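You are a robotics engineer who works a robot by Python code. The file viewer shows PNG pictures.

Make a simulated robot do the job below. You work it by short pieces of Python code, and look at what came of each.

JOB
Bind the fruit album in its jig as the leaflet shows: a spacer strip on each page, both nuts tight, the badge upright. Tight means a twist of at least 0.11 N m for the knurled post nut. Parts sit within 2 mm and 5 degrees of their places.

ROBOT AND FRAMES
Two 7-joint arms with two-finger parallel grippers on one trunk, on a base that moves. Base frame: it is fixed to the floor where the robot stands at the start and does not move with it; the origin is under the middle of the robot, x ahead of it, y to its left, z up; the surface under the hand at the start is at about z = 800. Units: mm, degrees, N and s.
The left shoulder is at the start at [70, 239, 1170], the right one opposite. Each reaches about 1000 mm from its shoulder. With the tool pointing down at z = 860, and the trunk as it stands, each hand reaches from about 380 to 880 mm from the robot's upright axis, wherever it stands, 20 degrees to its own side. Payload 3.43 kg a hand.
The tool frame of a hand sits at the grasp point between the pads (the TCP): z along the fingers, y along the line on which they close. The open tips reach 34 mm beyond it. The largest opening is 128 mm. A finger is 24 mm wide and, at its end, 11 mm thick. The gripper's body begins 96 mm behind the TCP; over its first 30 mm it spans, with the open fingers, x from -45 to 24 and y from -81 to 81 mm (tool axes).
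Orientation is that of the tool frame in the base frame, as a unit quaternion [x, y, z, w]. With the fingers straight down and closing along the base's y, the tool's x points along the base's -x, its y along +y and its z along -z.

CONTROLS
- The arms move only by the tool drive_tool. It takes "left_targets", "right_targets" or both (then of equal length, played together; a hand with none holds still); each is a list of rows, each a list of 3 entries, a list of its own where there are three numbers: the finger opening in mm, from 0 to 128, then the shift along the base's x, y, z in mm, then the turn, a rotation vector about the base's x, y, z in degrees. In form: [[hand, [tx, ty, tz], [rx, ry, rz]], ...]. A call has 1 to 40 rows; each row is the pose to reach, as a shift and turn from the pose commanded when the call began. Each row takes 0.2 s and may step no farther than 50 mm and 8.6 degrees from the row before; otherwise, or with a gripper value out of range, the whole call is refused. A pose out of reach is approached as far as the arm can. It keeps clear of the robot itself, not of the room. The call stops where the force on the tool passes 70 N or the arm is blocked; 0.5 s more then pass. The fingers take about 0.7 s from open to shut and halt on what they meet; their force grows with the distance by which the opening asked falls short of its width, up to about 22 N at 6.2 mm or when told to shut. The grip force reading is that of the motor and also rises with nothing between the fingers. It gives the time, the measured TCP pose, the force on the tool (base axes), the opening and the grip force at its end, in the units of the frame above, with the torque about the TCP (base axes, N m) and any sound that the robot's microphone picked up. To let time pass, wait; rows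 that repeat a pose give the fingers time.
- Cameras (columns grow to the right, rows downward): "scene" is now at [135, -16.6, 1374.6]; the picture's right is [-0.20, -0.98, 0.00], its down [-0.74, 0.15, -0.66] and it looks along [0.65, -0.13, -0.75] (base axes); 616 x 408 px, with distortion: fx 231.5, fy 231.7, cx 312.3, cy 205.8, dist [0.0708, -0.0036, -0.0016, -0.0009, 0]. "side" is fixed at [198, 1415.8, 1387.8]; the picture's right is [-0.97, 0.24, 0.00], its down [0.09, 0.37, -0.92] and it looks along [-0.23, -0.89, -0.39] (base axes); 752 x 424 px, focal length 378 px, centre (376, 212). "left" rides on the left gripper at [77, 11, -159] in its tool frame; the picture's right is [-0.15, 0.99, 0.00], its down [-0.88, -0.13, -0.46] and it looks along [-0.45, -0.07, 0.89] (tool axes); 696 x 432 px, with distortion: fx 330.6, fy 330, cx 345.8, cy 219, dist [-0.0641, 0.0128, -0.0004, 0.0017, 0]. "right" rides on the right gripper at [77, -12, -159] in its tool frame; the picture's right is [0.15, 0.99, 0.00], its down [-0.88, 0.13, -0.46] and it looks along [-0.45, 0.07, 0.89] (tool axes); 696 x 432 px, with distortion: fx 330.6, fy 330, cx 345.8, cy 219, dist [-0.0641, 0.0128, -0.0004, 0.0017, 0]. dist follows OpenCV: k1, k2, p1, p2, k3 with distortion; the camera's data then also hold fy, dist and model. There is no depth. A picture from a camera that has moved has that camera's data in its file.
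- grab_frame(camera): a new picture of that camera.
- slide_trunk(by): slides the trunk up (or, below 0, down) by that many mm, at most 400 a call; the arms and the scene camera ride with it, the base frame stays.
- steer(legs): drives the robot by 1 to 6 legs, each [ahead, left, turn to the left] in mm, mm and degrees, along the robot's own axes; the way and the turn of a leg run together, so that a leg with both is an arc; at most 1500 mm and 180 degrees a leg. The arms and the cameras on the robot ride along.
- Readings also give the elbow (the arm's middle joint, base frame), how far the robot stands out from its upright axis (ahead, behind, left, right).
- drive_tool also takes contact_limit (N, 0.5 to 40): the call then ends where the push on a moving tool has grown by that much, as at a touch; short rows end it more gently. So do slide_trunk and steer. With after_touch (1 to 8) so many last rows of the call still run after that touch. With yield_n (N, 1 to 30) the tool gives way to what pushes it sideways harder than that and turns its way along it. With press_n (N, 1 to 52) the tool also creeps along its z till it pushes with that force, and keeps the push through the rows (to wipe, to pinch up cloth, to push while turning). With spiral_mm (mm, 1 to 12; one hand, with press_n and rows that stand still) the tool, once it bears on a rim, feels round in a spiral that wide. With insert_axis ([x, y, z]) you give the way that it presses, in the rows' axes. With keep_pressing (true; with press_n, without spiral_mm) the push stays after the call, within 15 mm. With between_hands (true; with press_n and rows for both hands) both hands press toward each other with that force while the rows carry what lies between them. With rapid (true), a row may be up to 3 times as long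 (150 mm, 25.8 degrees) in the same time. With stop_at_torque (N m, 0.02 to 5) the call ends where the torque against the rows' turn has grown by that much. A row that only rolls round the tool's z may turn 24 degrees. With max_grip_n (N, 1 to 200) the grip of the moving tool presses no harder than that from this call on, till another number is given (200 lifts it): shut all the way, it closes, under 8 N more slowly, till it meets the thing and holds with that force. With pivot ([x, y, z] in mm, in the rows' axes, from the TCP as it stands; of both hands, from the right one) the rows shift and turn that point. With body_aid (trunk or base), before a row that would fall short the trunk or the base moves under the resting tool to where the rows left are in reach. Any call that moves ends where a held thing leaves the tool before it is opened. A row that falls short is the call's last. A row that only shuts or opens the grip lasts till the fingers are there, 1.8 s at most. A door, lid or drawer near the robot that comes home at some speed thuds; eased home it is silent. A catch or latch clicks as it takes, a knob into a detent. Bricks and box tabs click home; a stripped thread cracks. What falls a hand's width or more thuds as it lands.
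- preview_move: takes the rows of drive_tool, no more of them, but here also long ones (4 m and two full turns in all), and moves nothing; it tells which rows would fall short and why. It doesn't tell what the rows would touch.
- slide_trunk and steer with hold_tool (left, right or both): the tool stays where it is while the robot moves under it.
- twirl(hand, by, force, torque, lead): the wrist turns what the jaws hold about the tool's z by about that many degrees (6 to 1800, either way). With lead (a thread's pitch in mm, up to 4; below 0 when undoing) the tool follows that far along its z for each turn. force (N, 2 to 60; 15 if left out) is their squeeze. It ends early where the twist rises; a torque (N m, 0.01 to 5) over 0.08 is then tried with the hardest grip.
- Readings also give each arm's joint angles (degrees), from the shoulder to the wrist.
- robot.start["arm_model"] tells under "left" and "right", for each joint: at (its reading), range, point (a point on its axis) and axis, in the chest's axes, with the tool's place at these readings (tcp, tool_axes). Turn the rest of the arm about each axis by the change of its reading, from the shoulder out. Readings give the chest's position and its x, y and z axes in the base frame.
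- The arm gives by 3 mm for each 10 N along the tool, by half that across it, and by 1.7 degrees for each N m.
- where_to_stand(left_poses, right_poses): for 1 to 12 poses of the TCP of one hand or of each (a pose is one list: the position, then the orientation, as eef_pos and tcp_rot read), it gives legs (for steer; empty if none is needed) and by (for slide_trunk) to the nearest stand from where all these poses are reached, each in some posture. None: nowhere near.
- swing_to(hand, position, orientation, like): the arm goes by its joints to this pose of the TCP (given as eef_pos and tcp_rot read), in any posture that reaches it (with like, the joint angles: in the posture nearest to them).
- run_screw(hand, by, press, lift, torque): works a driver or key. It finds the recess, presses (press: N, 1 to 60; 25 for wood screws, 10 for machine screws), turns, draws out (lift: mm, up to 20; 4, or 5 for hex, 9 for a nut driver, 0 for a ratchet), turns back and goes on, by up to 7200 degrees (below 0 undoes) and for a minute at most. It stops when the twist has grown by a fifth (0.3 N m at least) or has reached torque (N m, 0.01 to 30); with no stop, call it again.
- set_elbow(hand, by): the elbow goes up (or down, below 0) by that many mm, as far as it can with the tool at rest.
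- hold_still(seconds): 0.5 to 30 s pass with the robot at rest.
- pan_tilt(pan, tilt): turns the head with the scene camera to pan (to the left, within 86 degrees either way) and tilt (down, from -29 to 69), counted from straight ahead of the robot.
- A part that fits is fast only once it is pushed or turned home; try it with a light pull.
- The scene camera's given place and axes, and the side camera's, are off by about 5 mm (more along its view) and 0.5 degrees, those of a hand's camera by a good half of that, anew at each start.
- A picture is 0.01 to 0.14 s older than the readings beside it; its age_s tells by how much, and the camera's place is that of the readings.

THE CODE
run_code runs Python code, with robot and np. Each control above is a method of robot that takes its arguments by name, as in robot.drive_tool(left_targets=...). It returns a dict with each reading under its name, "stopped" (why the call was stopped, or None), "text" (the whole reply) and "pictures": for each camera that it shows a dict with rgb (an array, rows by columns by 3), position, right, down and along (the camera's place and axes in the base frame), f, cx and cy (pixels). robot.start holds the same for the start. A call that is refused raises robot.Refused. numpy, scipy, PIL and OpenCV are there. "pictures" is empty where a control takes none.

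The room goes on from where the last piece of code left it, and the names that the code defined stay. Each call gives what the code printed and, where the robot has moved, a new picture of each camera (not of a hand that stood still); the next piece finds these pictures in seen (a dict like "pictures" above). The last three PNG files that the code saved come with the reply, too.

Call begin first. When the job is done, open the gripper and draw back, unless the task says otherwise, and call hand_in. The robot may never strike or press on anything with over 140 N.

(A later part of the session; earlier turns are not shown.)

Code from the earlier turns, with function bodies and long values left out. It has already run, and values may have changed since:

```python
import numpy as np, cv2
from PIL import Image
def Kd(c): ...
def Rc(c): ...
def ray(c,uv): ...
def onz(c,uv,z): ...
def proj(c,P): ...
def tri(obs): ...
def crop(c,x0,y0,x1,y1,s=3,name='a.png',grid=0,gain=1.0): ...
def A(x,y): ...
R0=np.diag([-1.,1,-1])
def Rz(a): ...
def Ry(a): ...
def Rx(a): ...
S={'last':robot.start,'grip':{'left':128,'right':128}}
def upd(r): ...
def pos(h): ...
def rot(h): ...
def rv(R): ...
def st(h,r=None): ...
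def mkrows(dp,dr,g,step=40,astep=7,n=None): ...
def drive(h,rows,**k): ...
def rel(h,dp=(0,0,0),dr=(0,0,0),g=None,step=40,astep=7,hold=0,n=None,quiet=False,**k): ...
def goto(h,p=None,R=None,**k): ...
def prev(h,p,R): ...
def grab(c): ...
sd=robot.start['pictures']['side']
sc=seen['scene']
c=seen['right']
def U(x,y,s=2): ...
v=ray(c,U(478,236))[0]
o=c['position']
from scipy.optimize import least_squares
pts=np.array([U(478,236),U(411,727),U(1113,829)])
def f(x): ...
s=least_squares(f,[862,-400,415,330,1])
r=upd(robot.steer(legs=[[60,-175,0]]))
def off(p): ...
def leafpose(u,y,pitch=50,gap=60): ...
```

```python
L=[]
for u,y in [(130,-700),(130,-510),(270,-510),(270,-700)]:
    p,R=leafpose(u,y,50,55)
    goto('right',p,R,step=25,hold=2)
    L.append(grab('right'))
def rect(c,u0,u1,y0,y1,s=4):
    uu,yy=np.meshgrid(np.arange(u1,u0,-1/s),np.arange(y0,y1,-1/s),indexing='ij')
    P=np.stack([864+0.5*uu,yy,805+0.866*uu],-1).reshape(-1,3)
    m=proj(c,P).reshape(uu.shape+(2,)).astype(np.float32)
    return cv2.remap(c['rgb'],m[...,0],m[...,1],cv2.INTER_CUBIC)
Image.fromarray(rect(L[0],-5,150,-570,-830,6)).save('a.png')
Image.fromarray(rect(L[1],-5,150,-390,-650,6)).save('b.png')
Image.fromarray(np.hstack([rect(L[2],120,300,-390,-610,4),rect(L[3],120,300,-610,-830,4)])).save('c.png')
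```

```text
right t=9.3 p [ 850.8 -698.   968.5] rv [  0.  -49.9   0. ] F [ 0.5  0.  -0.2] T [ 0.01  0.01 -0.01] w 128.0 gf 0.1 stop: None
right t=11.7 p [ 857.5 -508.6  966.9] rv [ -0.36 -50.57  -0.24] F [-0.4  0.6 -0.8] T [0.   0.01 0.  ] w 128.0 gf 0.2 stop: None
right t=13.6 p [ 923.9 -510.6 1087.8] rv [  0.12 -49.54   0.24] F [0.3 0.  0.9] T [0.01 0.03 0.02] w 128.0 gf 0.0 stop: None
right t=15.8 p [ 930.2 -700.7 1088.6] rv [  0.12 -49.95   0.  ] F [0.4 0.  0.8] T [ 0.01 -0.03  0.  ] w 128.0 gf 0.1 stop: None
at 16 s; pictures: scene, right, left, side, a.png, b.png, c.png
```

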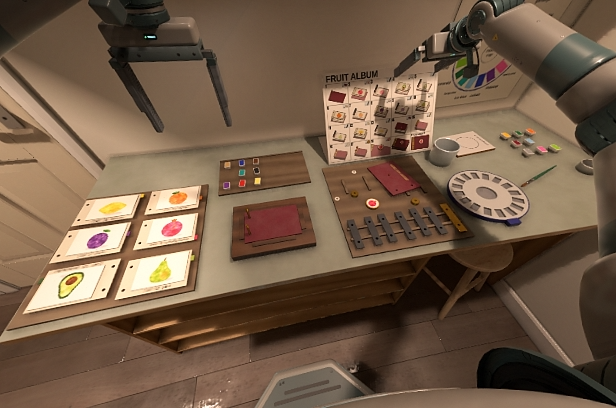

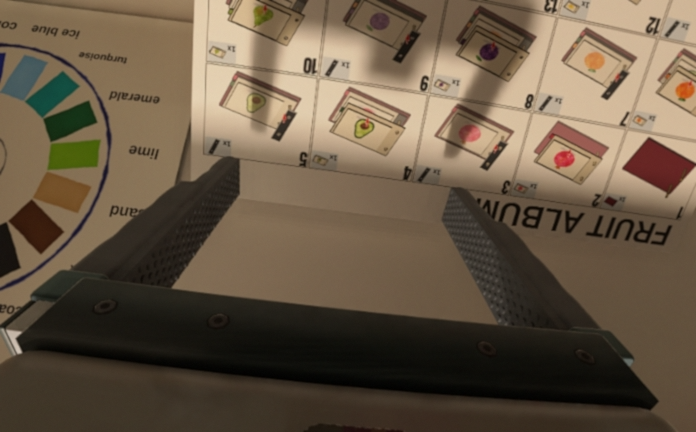

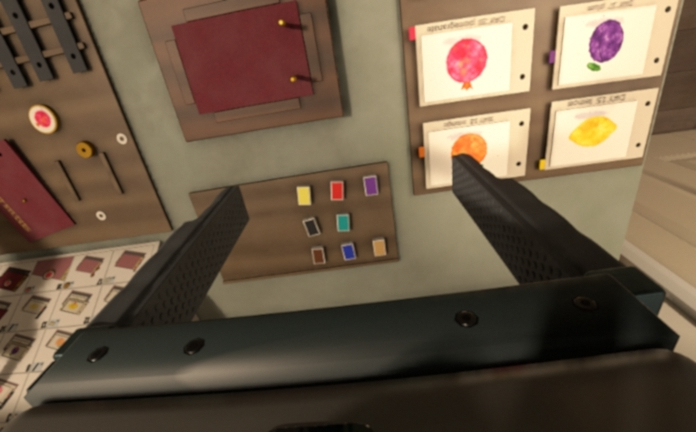

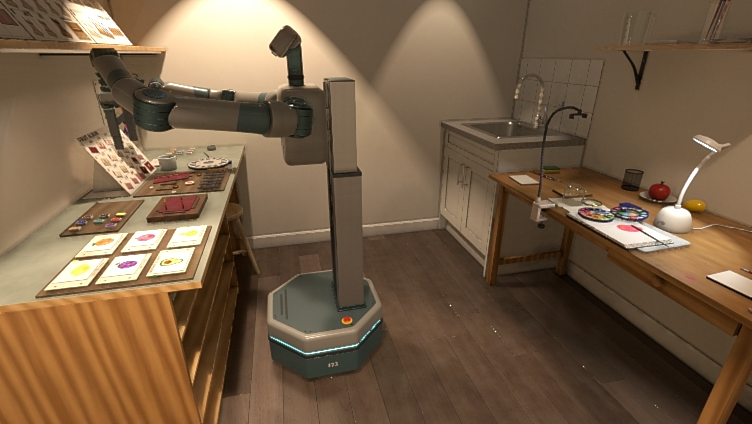

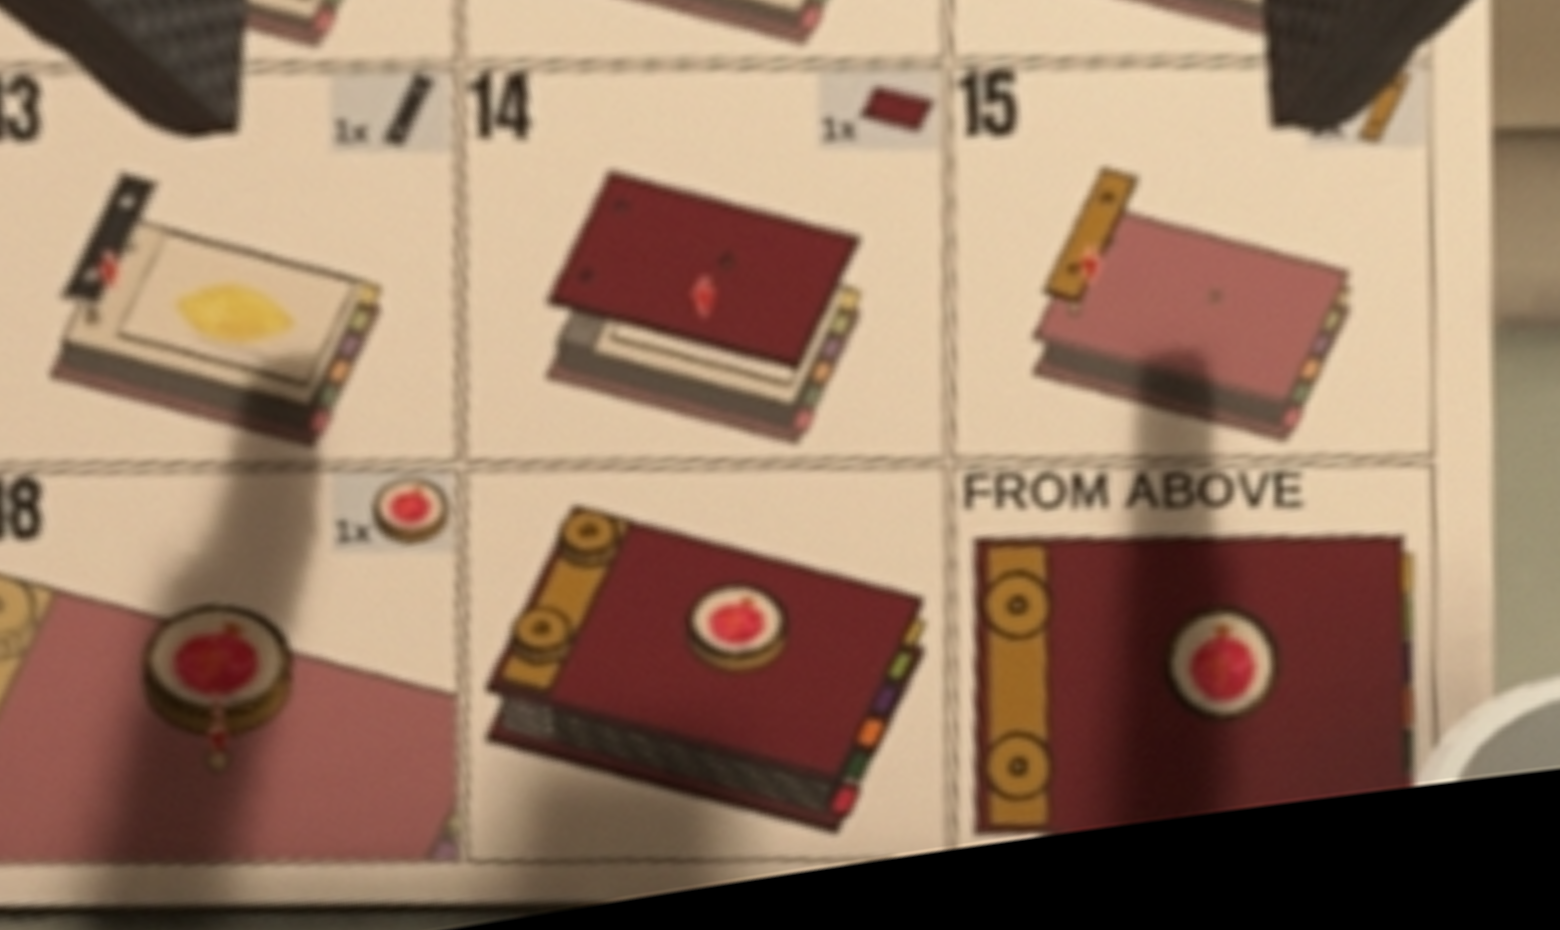

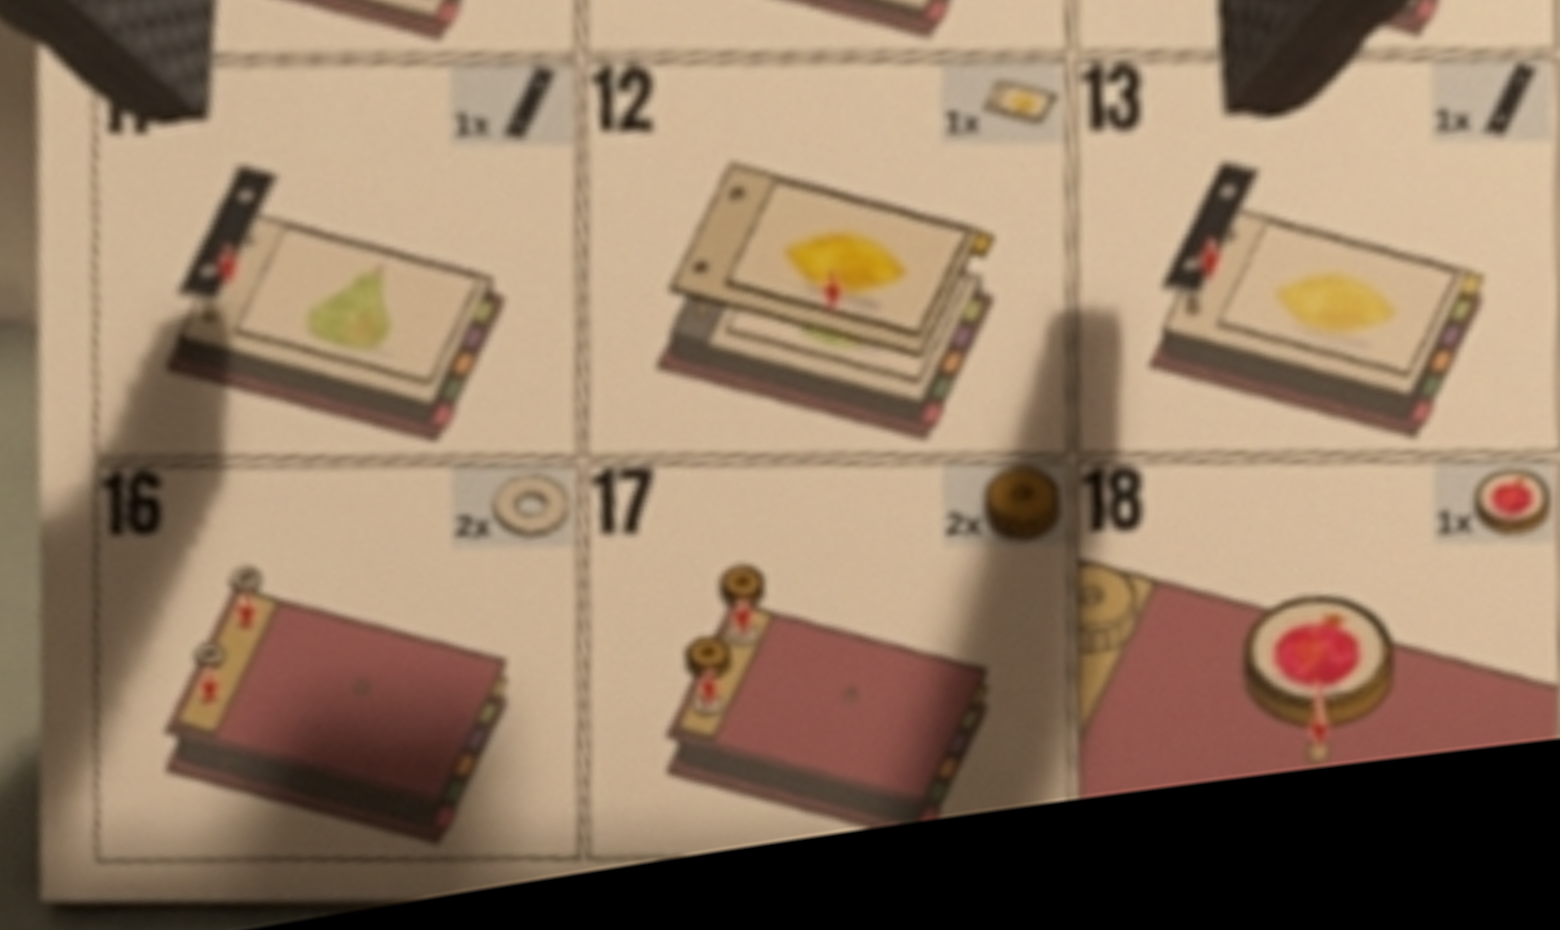

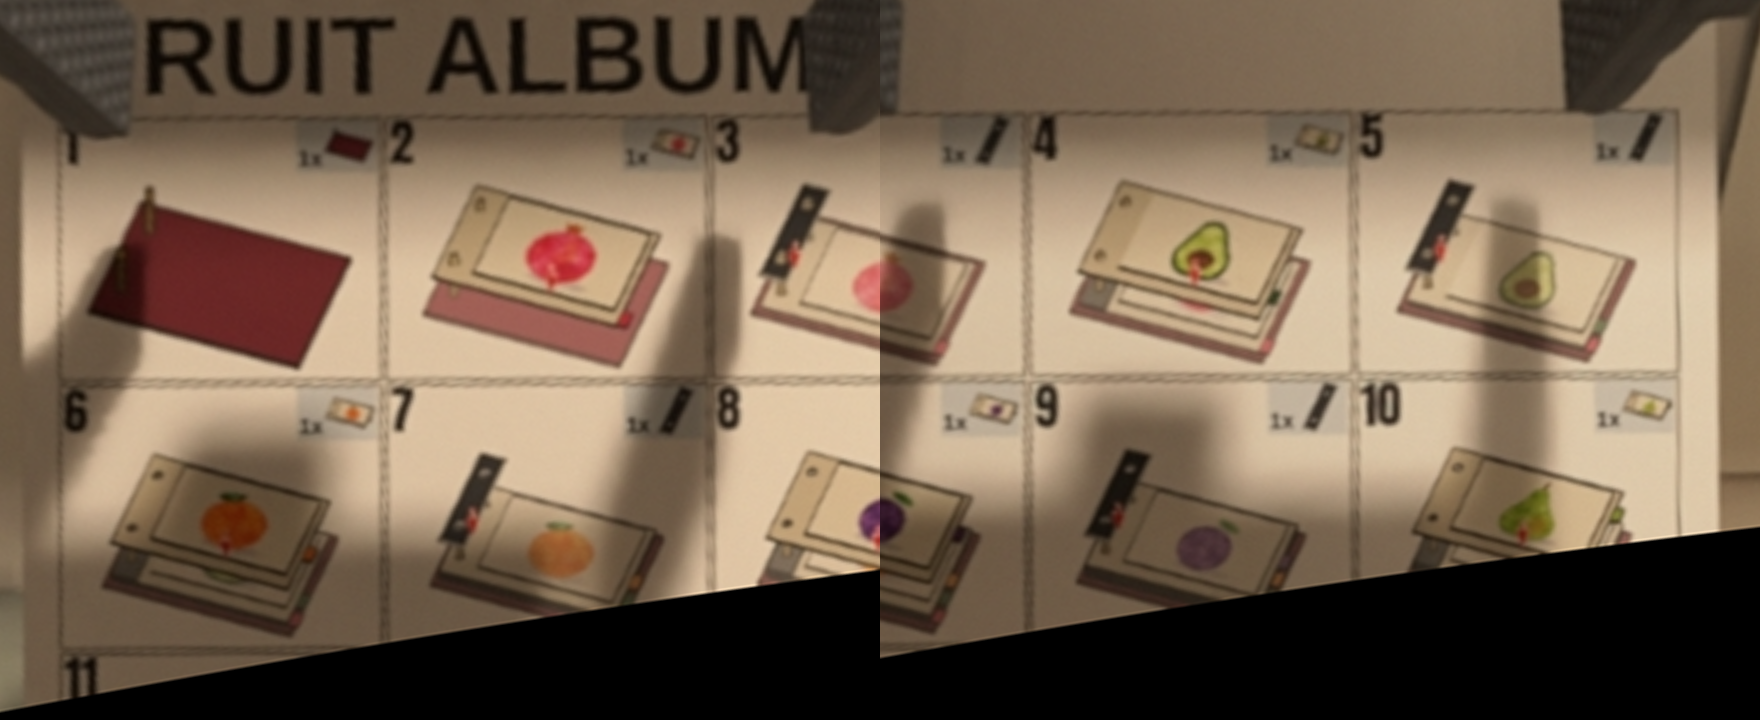

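```python
goto('right',(780,-600,1050),Ry(-30)@R0)
def settle(h,p,R,tol=0.3,atol=0.15,it=3,**k):
    goto(h,p,R,quiet=True,hold=1,**k)
    for i in range(it):
        if np.linalg.norm(pos(h)-p)<tol and np.linalg.norm(rv(R@rot(h).T))<atol: break
        goto(h,p,R,quiet=True,hold=1)
    st(h)
def ortho(c,x0,x1,y0,y1,z,s=4,name=None,grid=20,gain=1.0):
    # picture up = +x, picture left = +y
    xx,yy=np.meshgrid(x1-(np.arange(int((x1-x0)*s))+.5)/s,y1-(np.arange(int((y1-y0)*s))+.5)/s,indexing='ij')
    P=np.stack([xx,yy,np.full_like(xx,z)],-1).reshape(-1,3)
    m=proj(c,P).reshape(xx.shape+(2,)).astype(np.float32)
    o=cv2.remap(c['rgb'],m[...,0],m[...,1],cv2.INTER_CUBIC)
    if gain!=1: o=(255*(o/255.)**(1/gain)).astype(np.uint8)
    if grid:
        for x in range(int(np.ceil(x0/grid))*grid,int(x1)+1,grid):
            Y=int((x1-x)*s);cv2.line(o,(0,Y),(10,Y),(0,255,255),1);cv2.putText(o,str(x),(12,Y+4),0,.4,(0,255,255),1)
        for y in range(int(np.ceil(y0/grid))*grid,int(y1)+1,grid):
            X=int((y1-y)*s);cv2.line(o,(X,0),(X,10),(0,255,255),1);cv2.putText(o,str(y),(X-14,22),0,.4,(0,255,255),1)
    if name: Image.fromarray(o).save(name)
    return o
settle('right',np.array([700,-560,960.]),R0)
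c1=grab('right')
settle('right',np.array([600,-560,920.]),R0)
c2=grab('right')
ortho(c1,580,870,-760,-360,808,4,'a.png');ortho(c2,470,700,-760,-360,815,4,'b.png');
```

```text
right t=18.0 p [ 781.  -597.2 1049.2] rv [ -0.35 -30.13  -0.23] F [-0.3  0.1 -0.1] T [ 0.   -0.03  0.  ] w 128.0 gf 0.0 stop: None
right t=22.2 p [ 700.3 -561.2  960.9] rv [0.23 0.   0.11] F [-0.3 -0.5 -0.2] T [-0.02  0.04  0.  ] w 128.0 gf 0.0 stop: None
right t=25.0 p [ 599.3 -559.8  919.2] rv [ 0.23  0.   -0.11] F [1.  0.5 1. ] T [ 0.03  0.01 -0.01] w 128.0 gf 0.2 stop: None
at 25 s; pictures: scene, right, side, a.png, b.png
```

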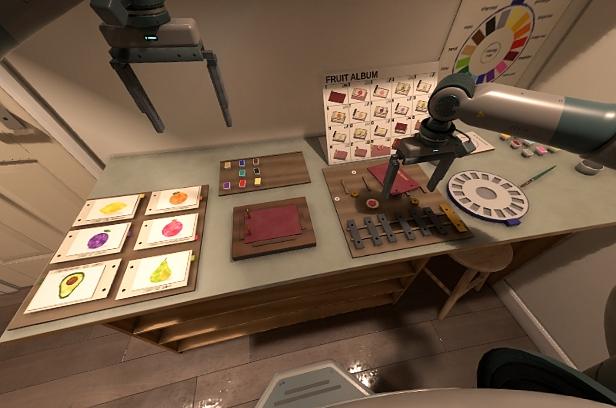

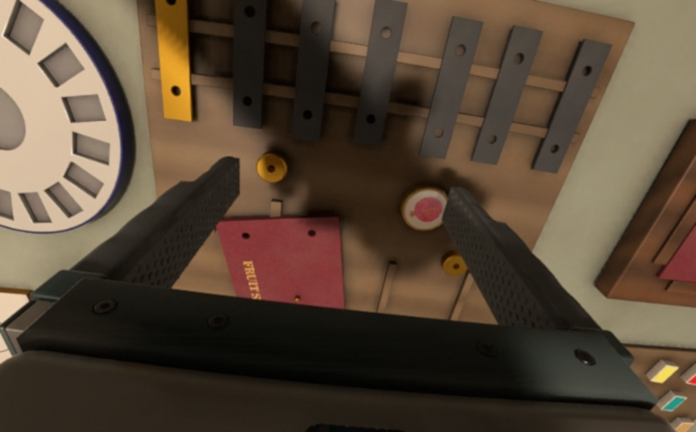

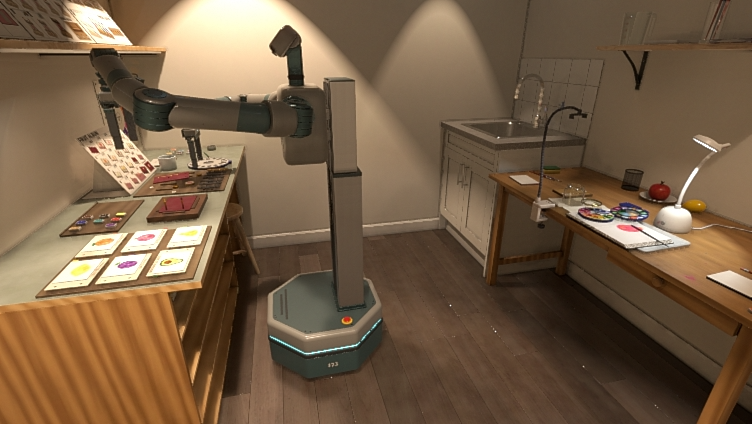

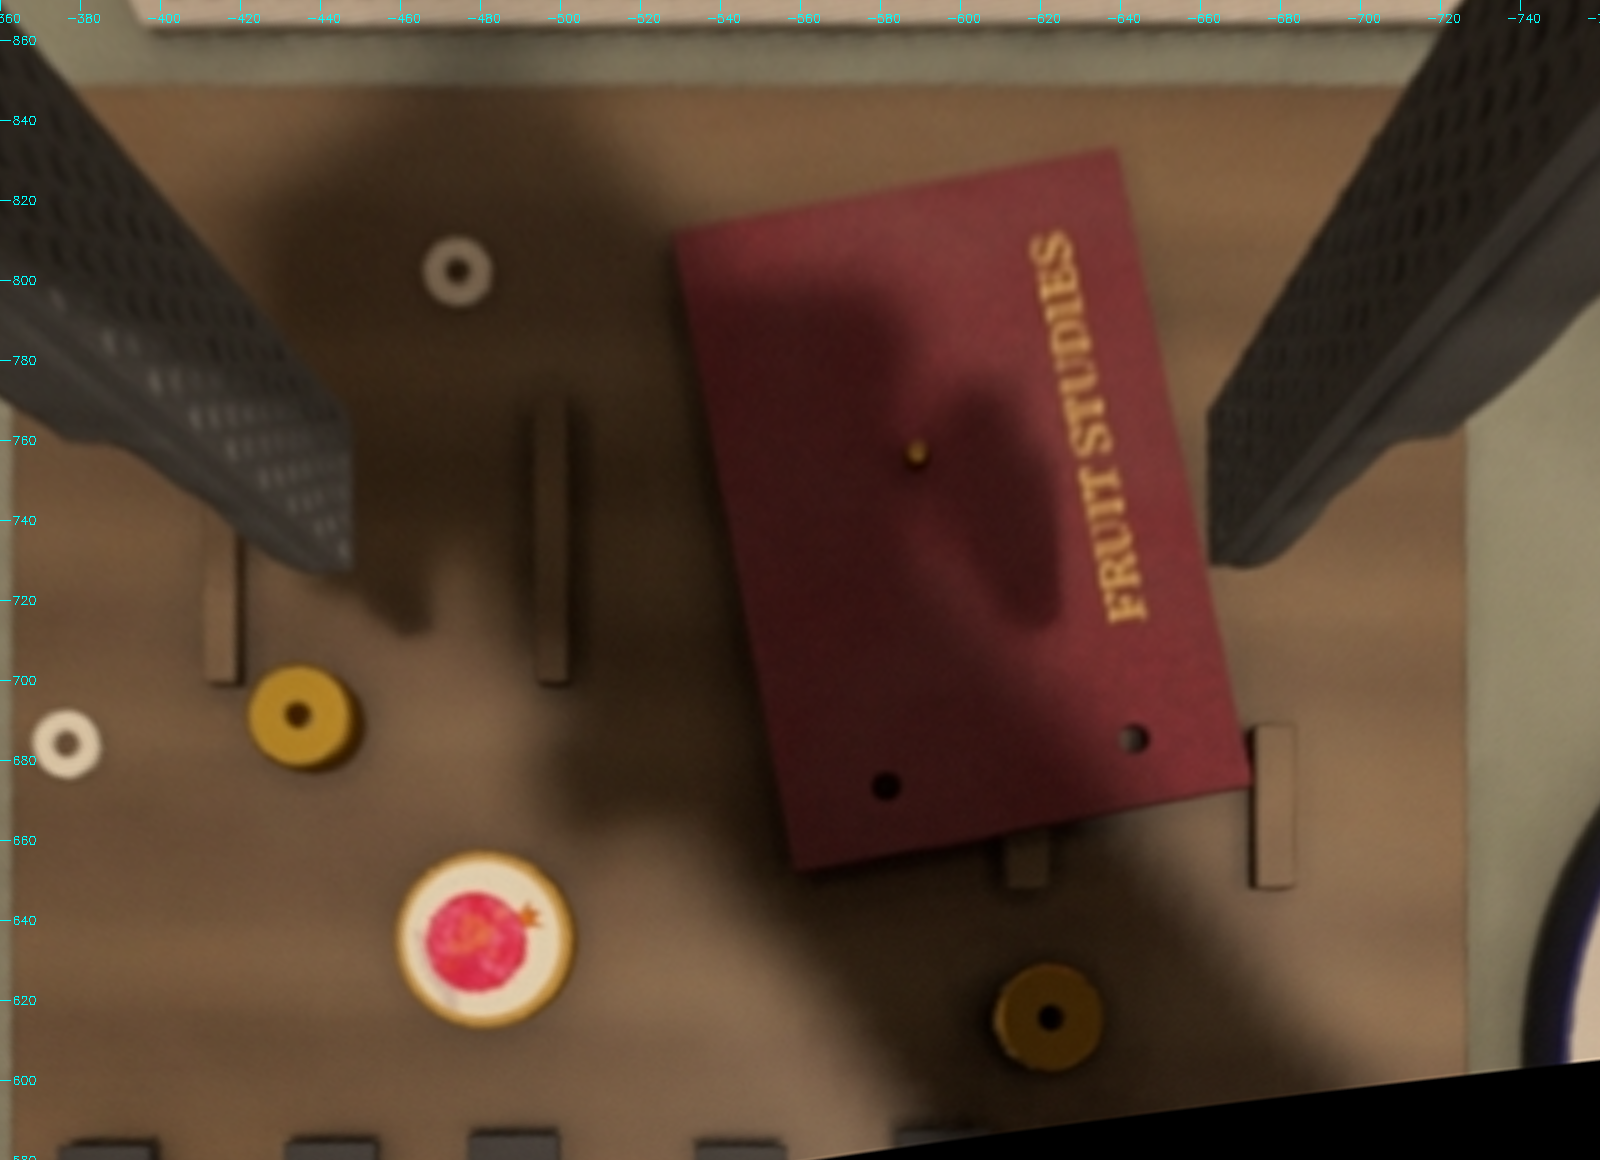

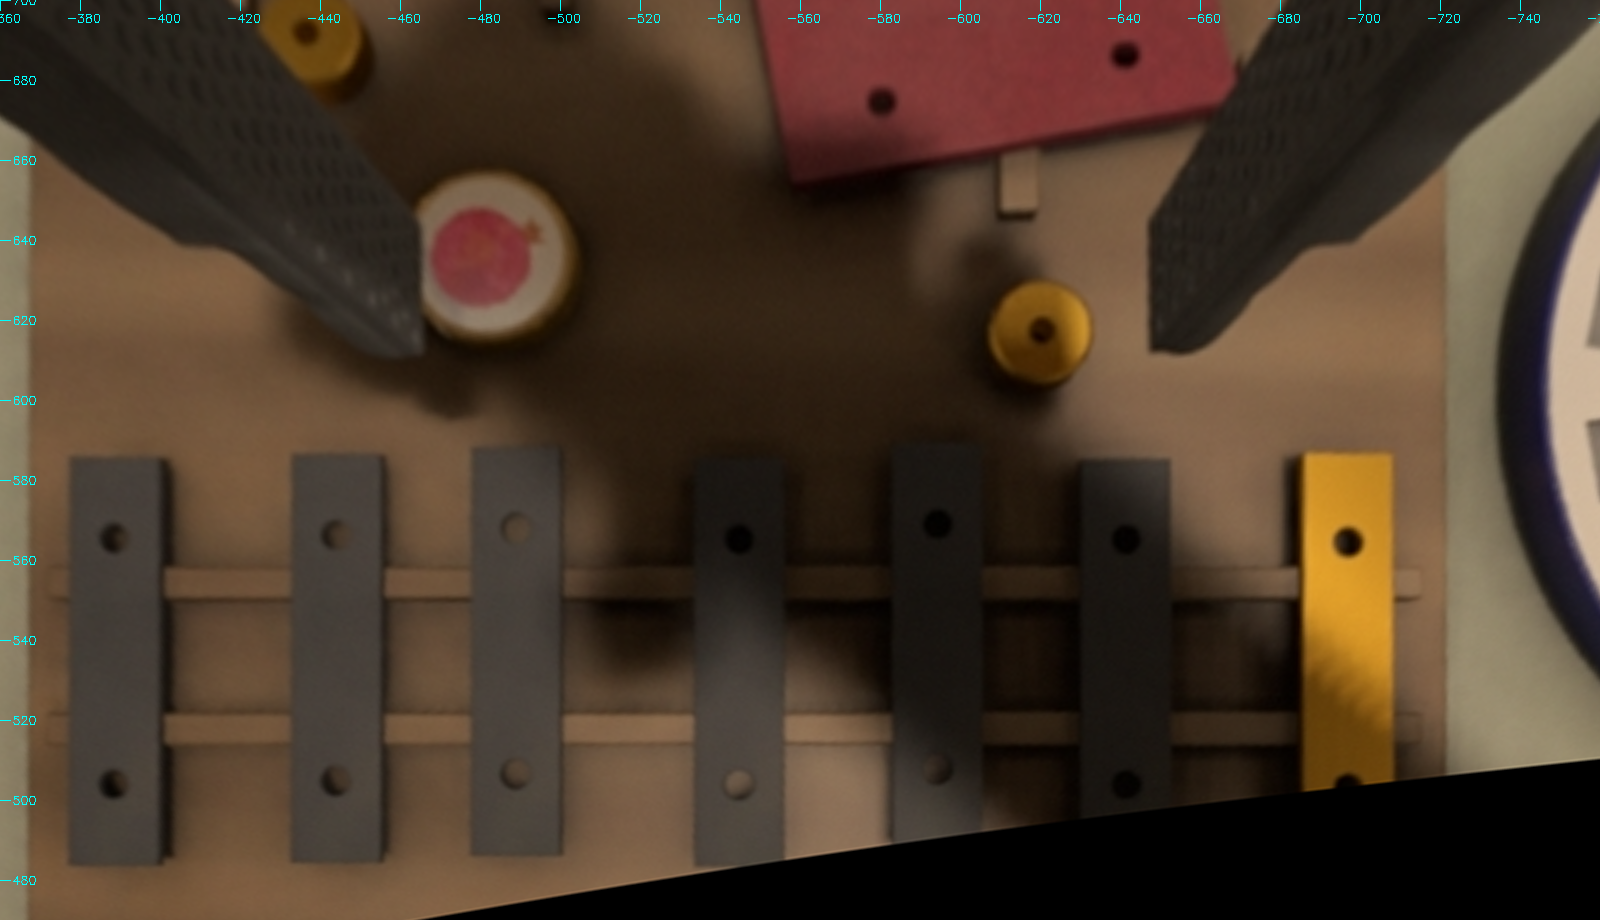

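```python
settle('left',np.array([680,-150,950.]),R0)
j1=grab('left')
ortho(j1,530,760,-310,-30,825,5,'a.png')
print(S['last']['left_joint angles'])
settle('left',np.array([730,200,980.]),R0)
p1=grab('left')
ortho(p1,560,880,20,420,808,4,'b.png')
print(S['last']['left_joint angles'])
```

```text
left t=29.5 p [ 679.1 -150.1  950.1] rv [0.11 0.   0.11] F [ 0.2 -0.6 -0.3] T [ 0.02 -0.04 -0.01] w 128.0 gf 0.0 stop: None
[91.2, 19.3, -90.6, 92.1, -89.0, 89.6, -106.8]
left t=34.4 p [729.8 200.6 980. ] rv [ 0.11 -0.34  0.  ] F [0.1 0.9 0.2] T [ 0.03  0.01 -0.01] w 128.0 gf 0.1 stop: None
[93.2, 50.6, -89.4, 84.9, -88.6, 92.9, -145.3]
at 34 s; pictures: scene, left, side, a.png, b.png
```

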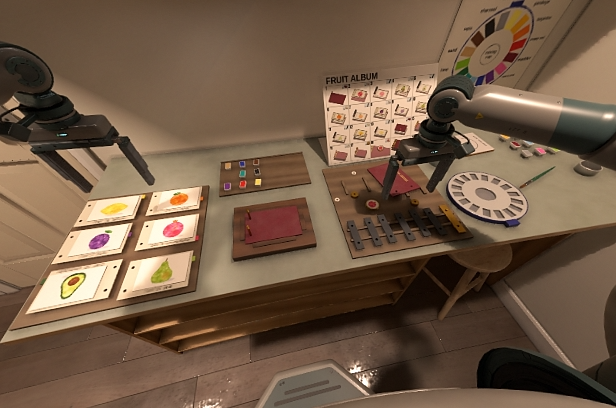

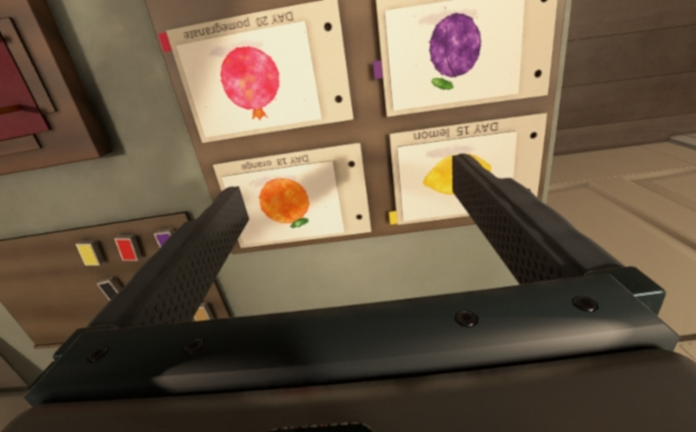

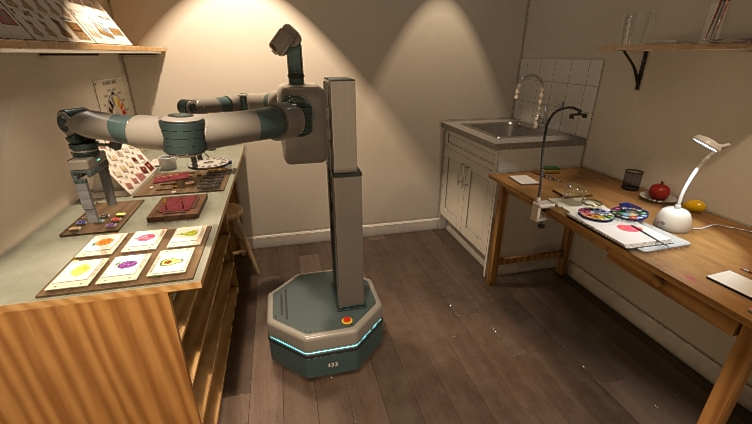

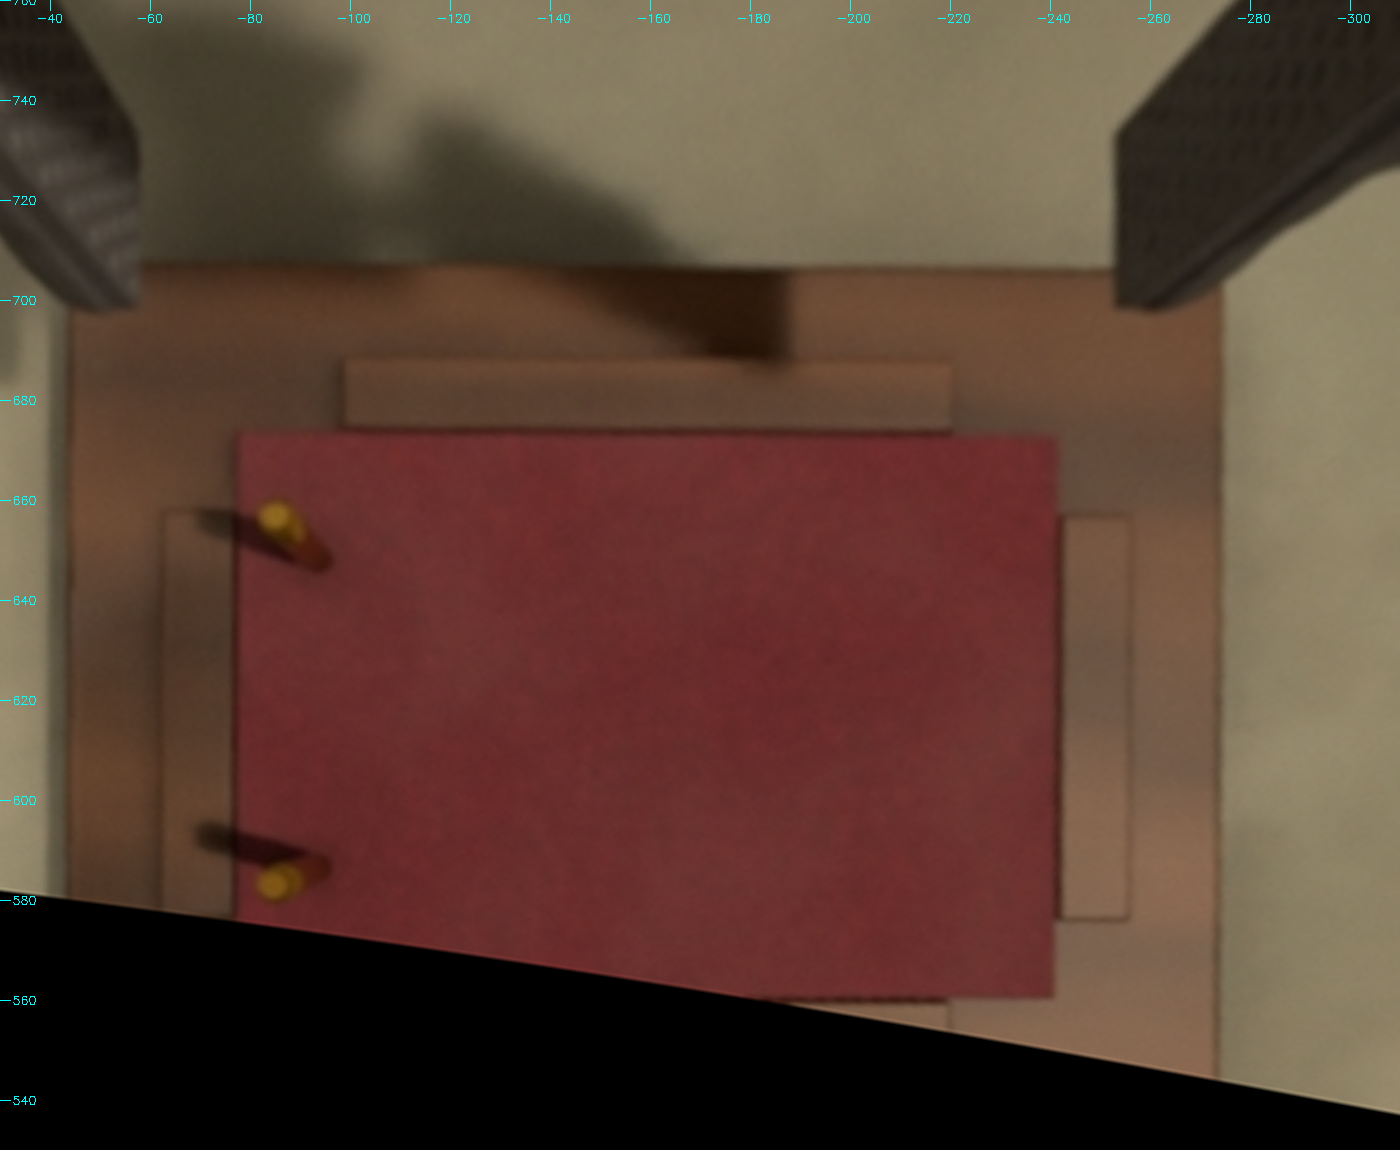

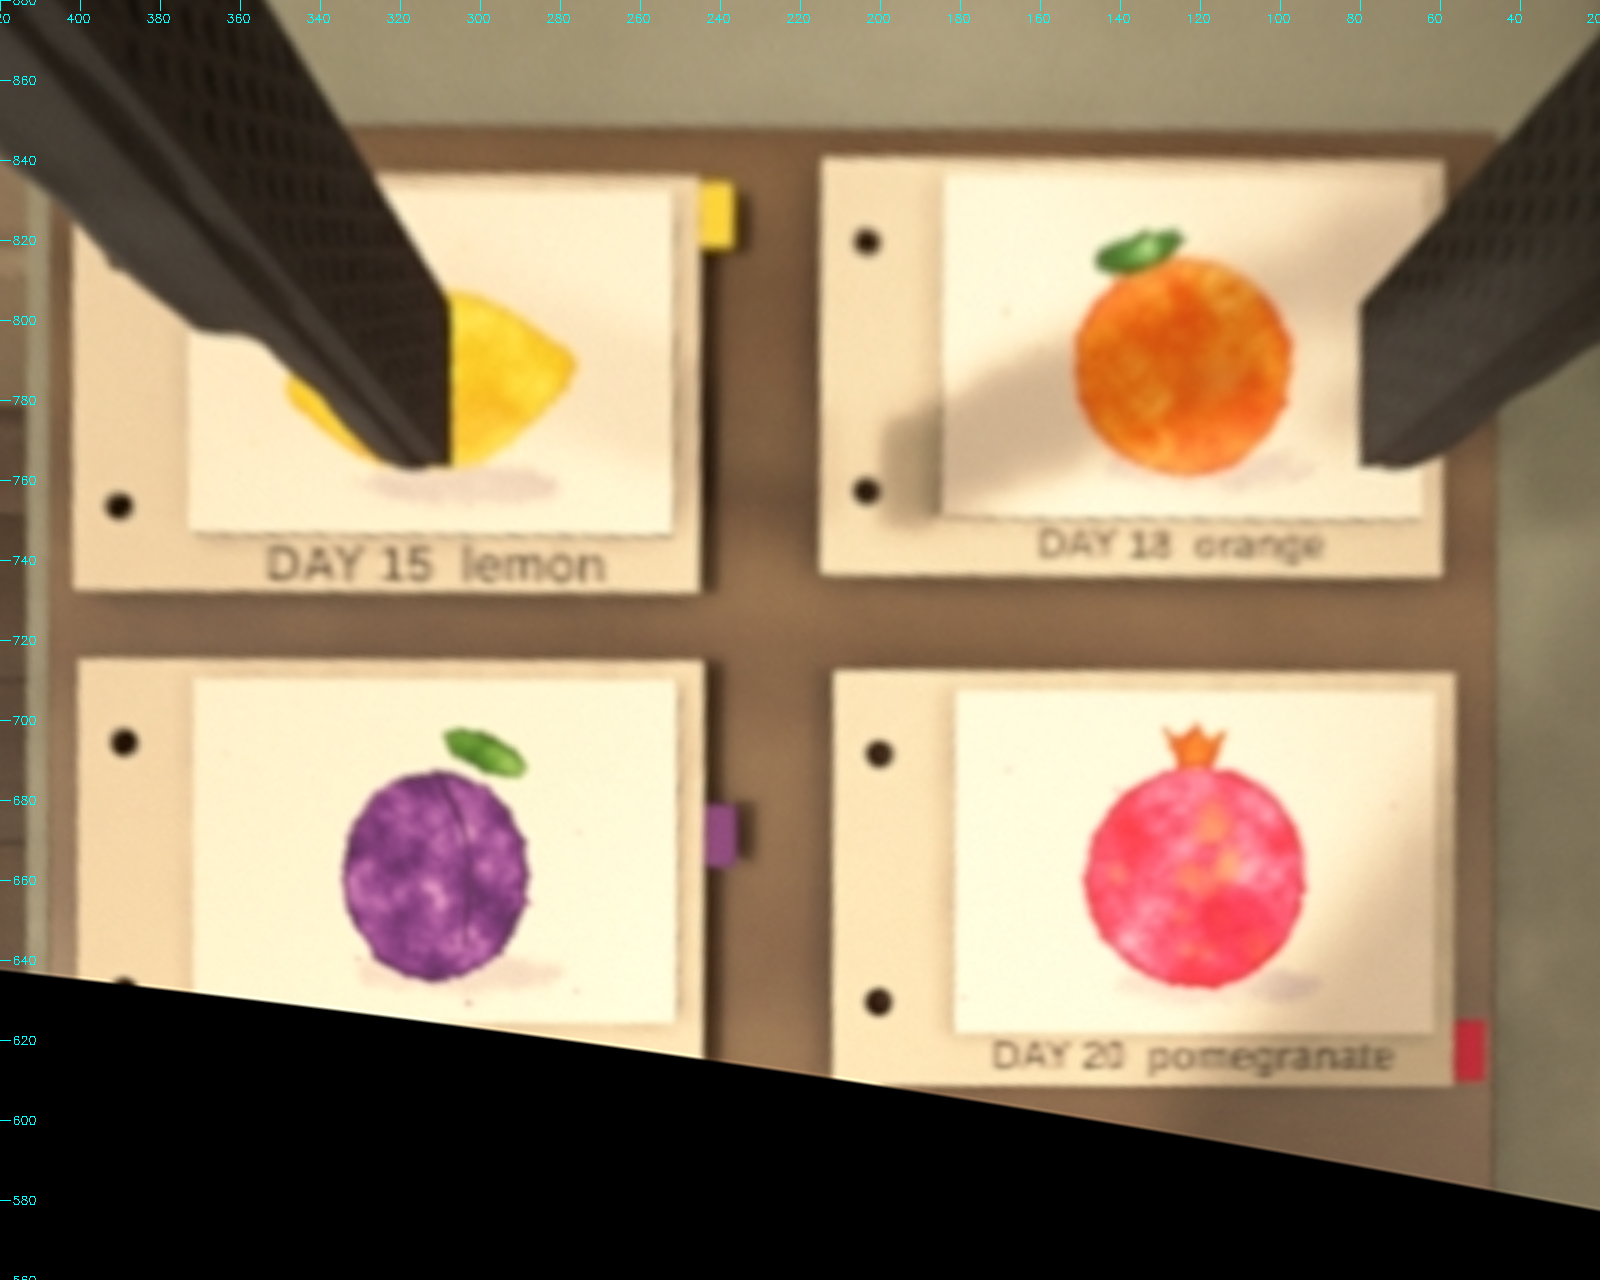

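```python
r=robot.grab_frame(camera='left');print(r.keys())
def yawto(h,a0,a1,p,**k):
    # turn by a1-a0 about z while going to p
    n=int(np.ceil(max(abs(a1-a0)/8,np.linalg.norm(np.array(p)-pos(h))/40)))
    dp=np.array(p)-pos(h)
    rows=[[S['grip'][h],list(dp*i/n),[0,0,(a1-a0)*i/n]] for i in range(1,n+1)]
    drive(h,rows)
CL=[]
def shot(h,lst):
    c=grab(h); c['tp']=pos(h); c['tR']=rot(h); c['q']=S['last'][h+'_joint angles']; lst.append(c); return c
shot('left',CL)
ya=0
for a,p,tilt in [(0,(700,230,910),(0,0)),(0,(620,200,950),(0,0)),(45,(700,260,930),(0,0)),(90,(690,230,900),(0,0)),(90,(660,270,980),(0,0)),(135,(640,240,930),(0,0)),(180,(620,200,910),(0,0)),(180,(620,230,980),(0,0)),(225,(640,180,930),(0,0)),(270,(690,150,900),(0,0)),(270,(660,190,980),(0,0))]:
    yawto('left',ya,a,p); ya=a
    goto('left',p,Rz(a)@R0,hold=2)
    print(S['last']['left_joint angles'])
    shot('left',CL)
Image.fromarray(np.vstack([np.hstack([cv2.resize(c['rgb'],(464,288)) for c in CL[i:i+3]]) for i in range(0,12,3)])).save('a.png')
```

```text
dict_keys(['stopped', 'text', 'taken', 'pictures'])
left t=36.1 p [699.2 229.1 910.8] rv [-0.23 -0.11 -0.11] F [ 0.3 -0.3  0. ] T [ 0.02 -0.01 -0.04] w 128.0 gf 0.0 stop: None
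[86.9, 56.1, -90.4, 89.7, -91.7, 86.5, -145.9]
left t=38.0 p [619.6 201.2 950.4] rv [-0.11  0.    0.11] F [-0.6 -0.3 -0.2] T [ 0.01  0.   -0.01] w 128.0 gf 0.0 stop: None
[90.2, 62.7, -89.5, 108.4, -89.8, 90.5, -133.9]
left t=40.7 p [699.3 260.4 932.7] rv [-0.12  0.24 44.92] F [-0.6  0.2 -0.2] T [0.01 0.05 0.  ] w 128.0 gf 0.1 stop: None
[89.3, 57.8, -90.5, 87.4, -90.3, 88.8, -105.2]
left t=43.5 p [691.3 228.8 899.9] rv [-0.38  0.   90.32] F [0.  0.2 0. ] T [ 0.   -0.01  0.  ] w 128.0 gf 0.0 stop: None
[87.4, 57.0, -92.3, 91.8, -91.5, 85.2, -54.4]
left t=45.4 p [660.6 270.6 979.3] rv [ 0.   -0.38 89.84] F [-0.1 -0.1  0. ] T [-0.01 -0.02 -0.03] w 128.0 gf 0.1 stop: None
[93.8, 63.2, -89.0, 95.2, -88.3, 94.0, -57.7]
left t=47.8 p [640.1 241.  929.8] rv [ -0.15   0.29 134.82] F [-0.6  0.4  0.2] T [-0.01 -0.01  0.01] w 128.0 gf 0.1 stop: None
[88.4, 63.8, -89.9, 101.6, -90.9, 88.5, -6.9]
left t=50.2 p [620.1 201.5 909.5] rv [  -0.18   -0.   -179.89] F [ 0.9  0.3 -0.1] T [0.02 0.02 0.02] w 128.0 gf 0.0 stop: None
[85.3, 62.5, -89.9, 107.8, -93.4, 86.7, 46.0]
left t=51.9 p [621.3 229.4 980.3] rv [   0.18   -0.18 -179.77] F [ 0.4  0.5 -0.8] T [0. 0. 0.] w 128.0 gf 0.1 stop: None
[90.7, 64.9, -86.1, 106.0, -88.5, 94.0, 41.9]
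left t=54.4 p [639.2 179.8 931.6] rv [  -0.     -0.29 -135.08] F [0.3 0.5 0. ] T [-0.01 -0.01 -0.03] w 128.0 gf 0.0 stop: None
[85.3, 58.9, -87.1, 105.5, -92.7, 89.3, 91.9]
left t=56.8 p [690.1 149.2 902.1] rv [  0.13  -0.38 -89.51] F [ 0.4 -0.2  0.6] T [ 0.03 -0.01  0.01] w 128.0 gf 0.1 stop: None
[81.9, 50.9, -85.9, 95.9, -95.6, 87.9, 135.8]
left t=58.7 p [661.3 187.8 980.7] rv [  0.64   0.13 -90.16] F [ 0.4 -0.2 -0.6] T [-0.01  0.02 -0.01] w 128.0 gf 0.0 stop: None
[87.7, 57.2, -82.5, 101.2, -90.8, 95.5, 134.1]
at 59 s; pictures: scene, left, side, a.png
```

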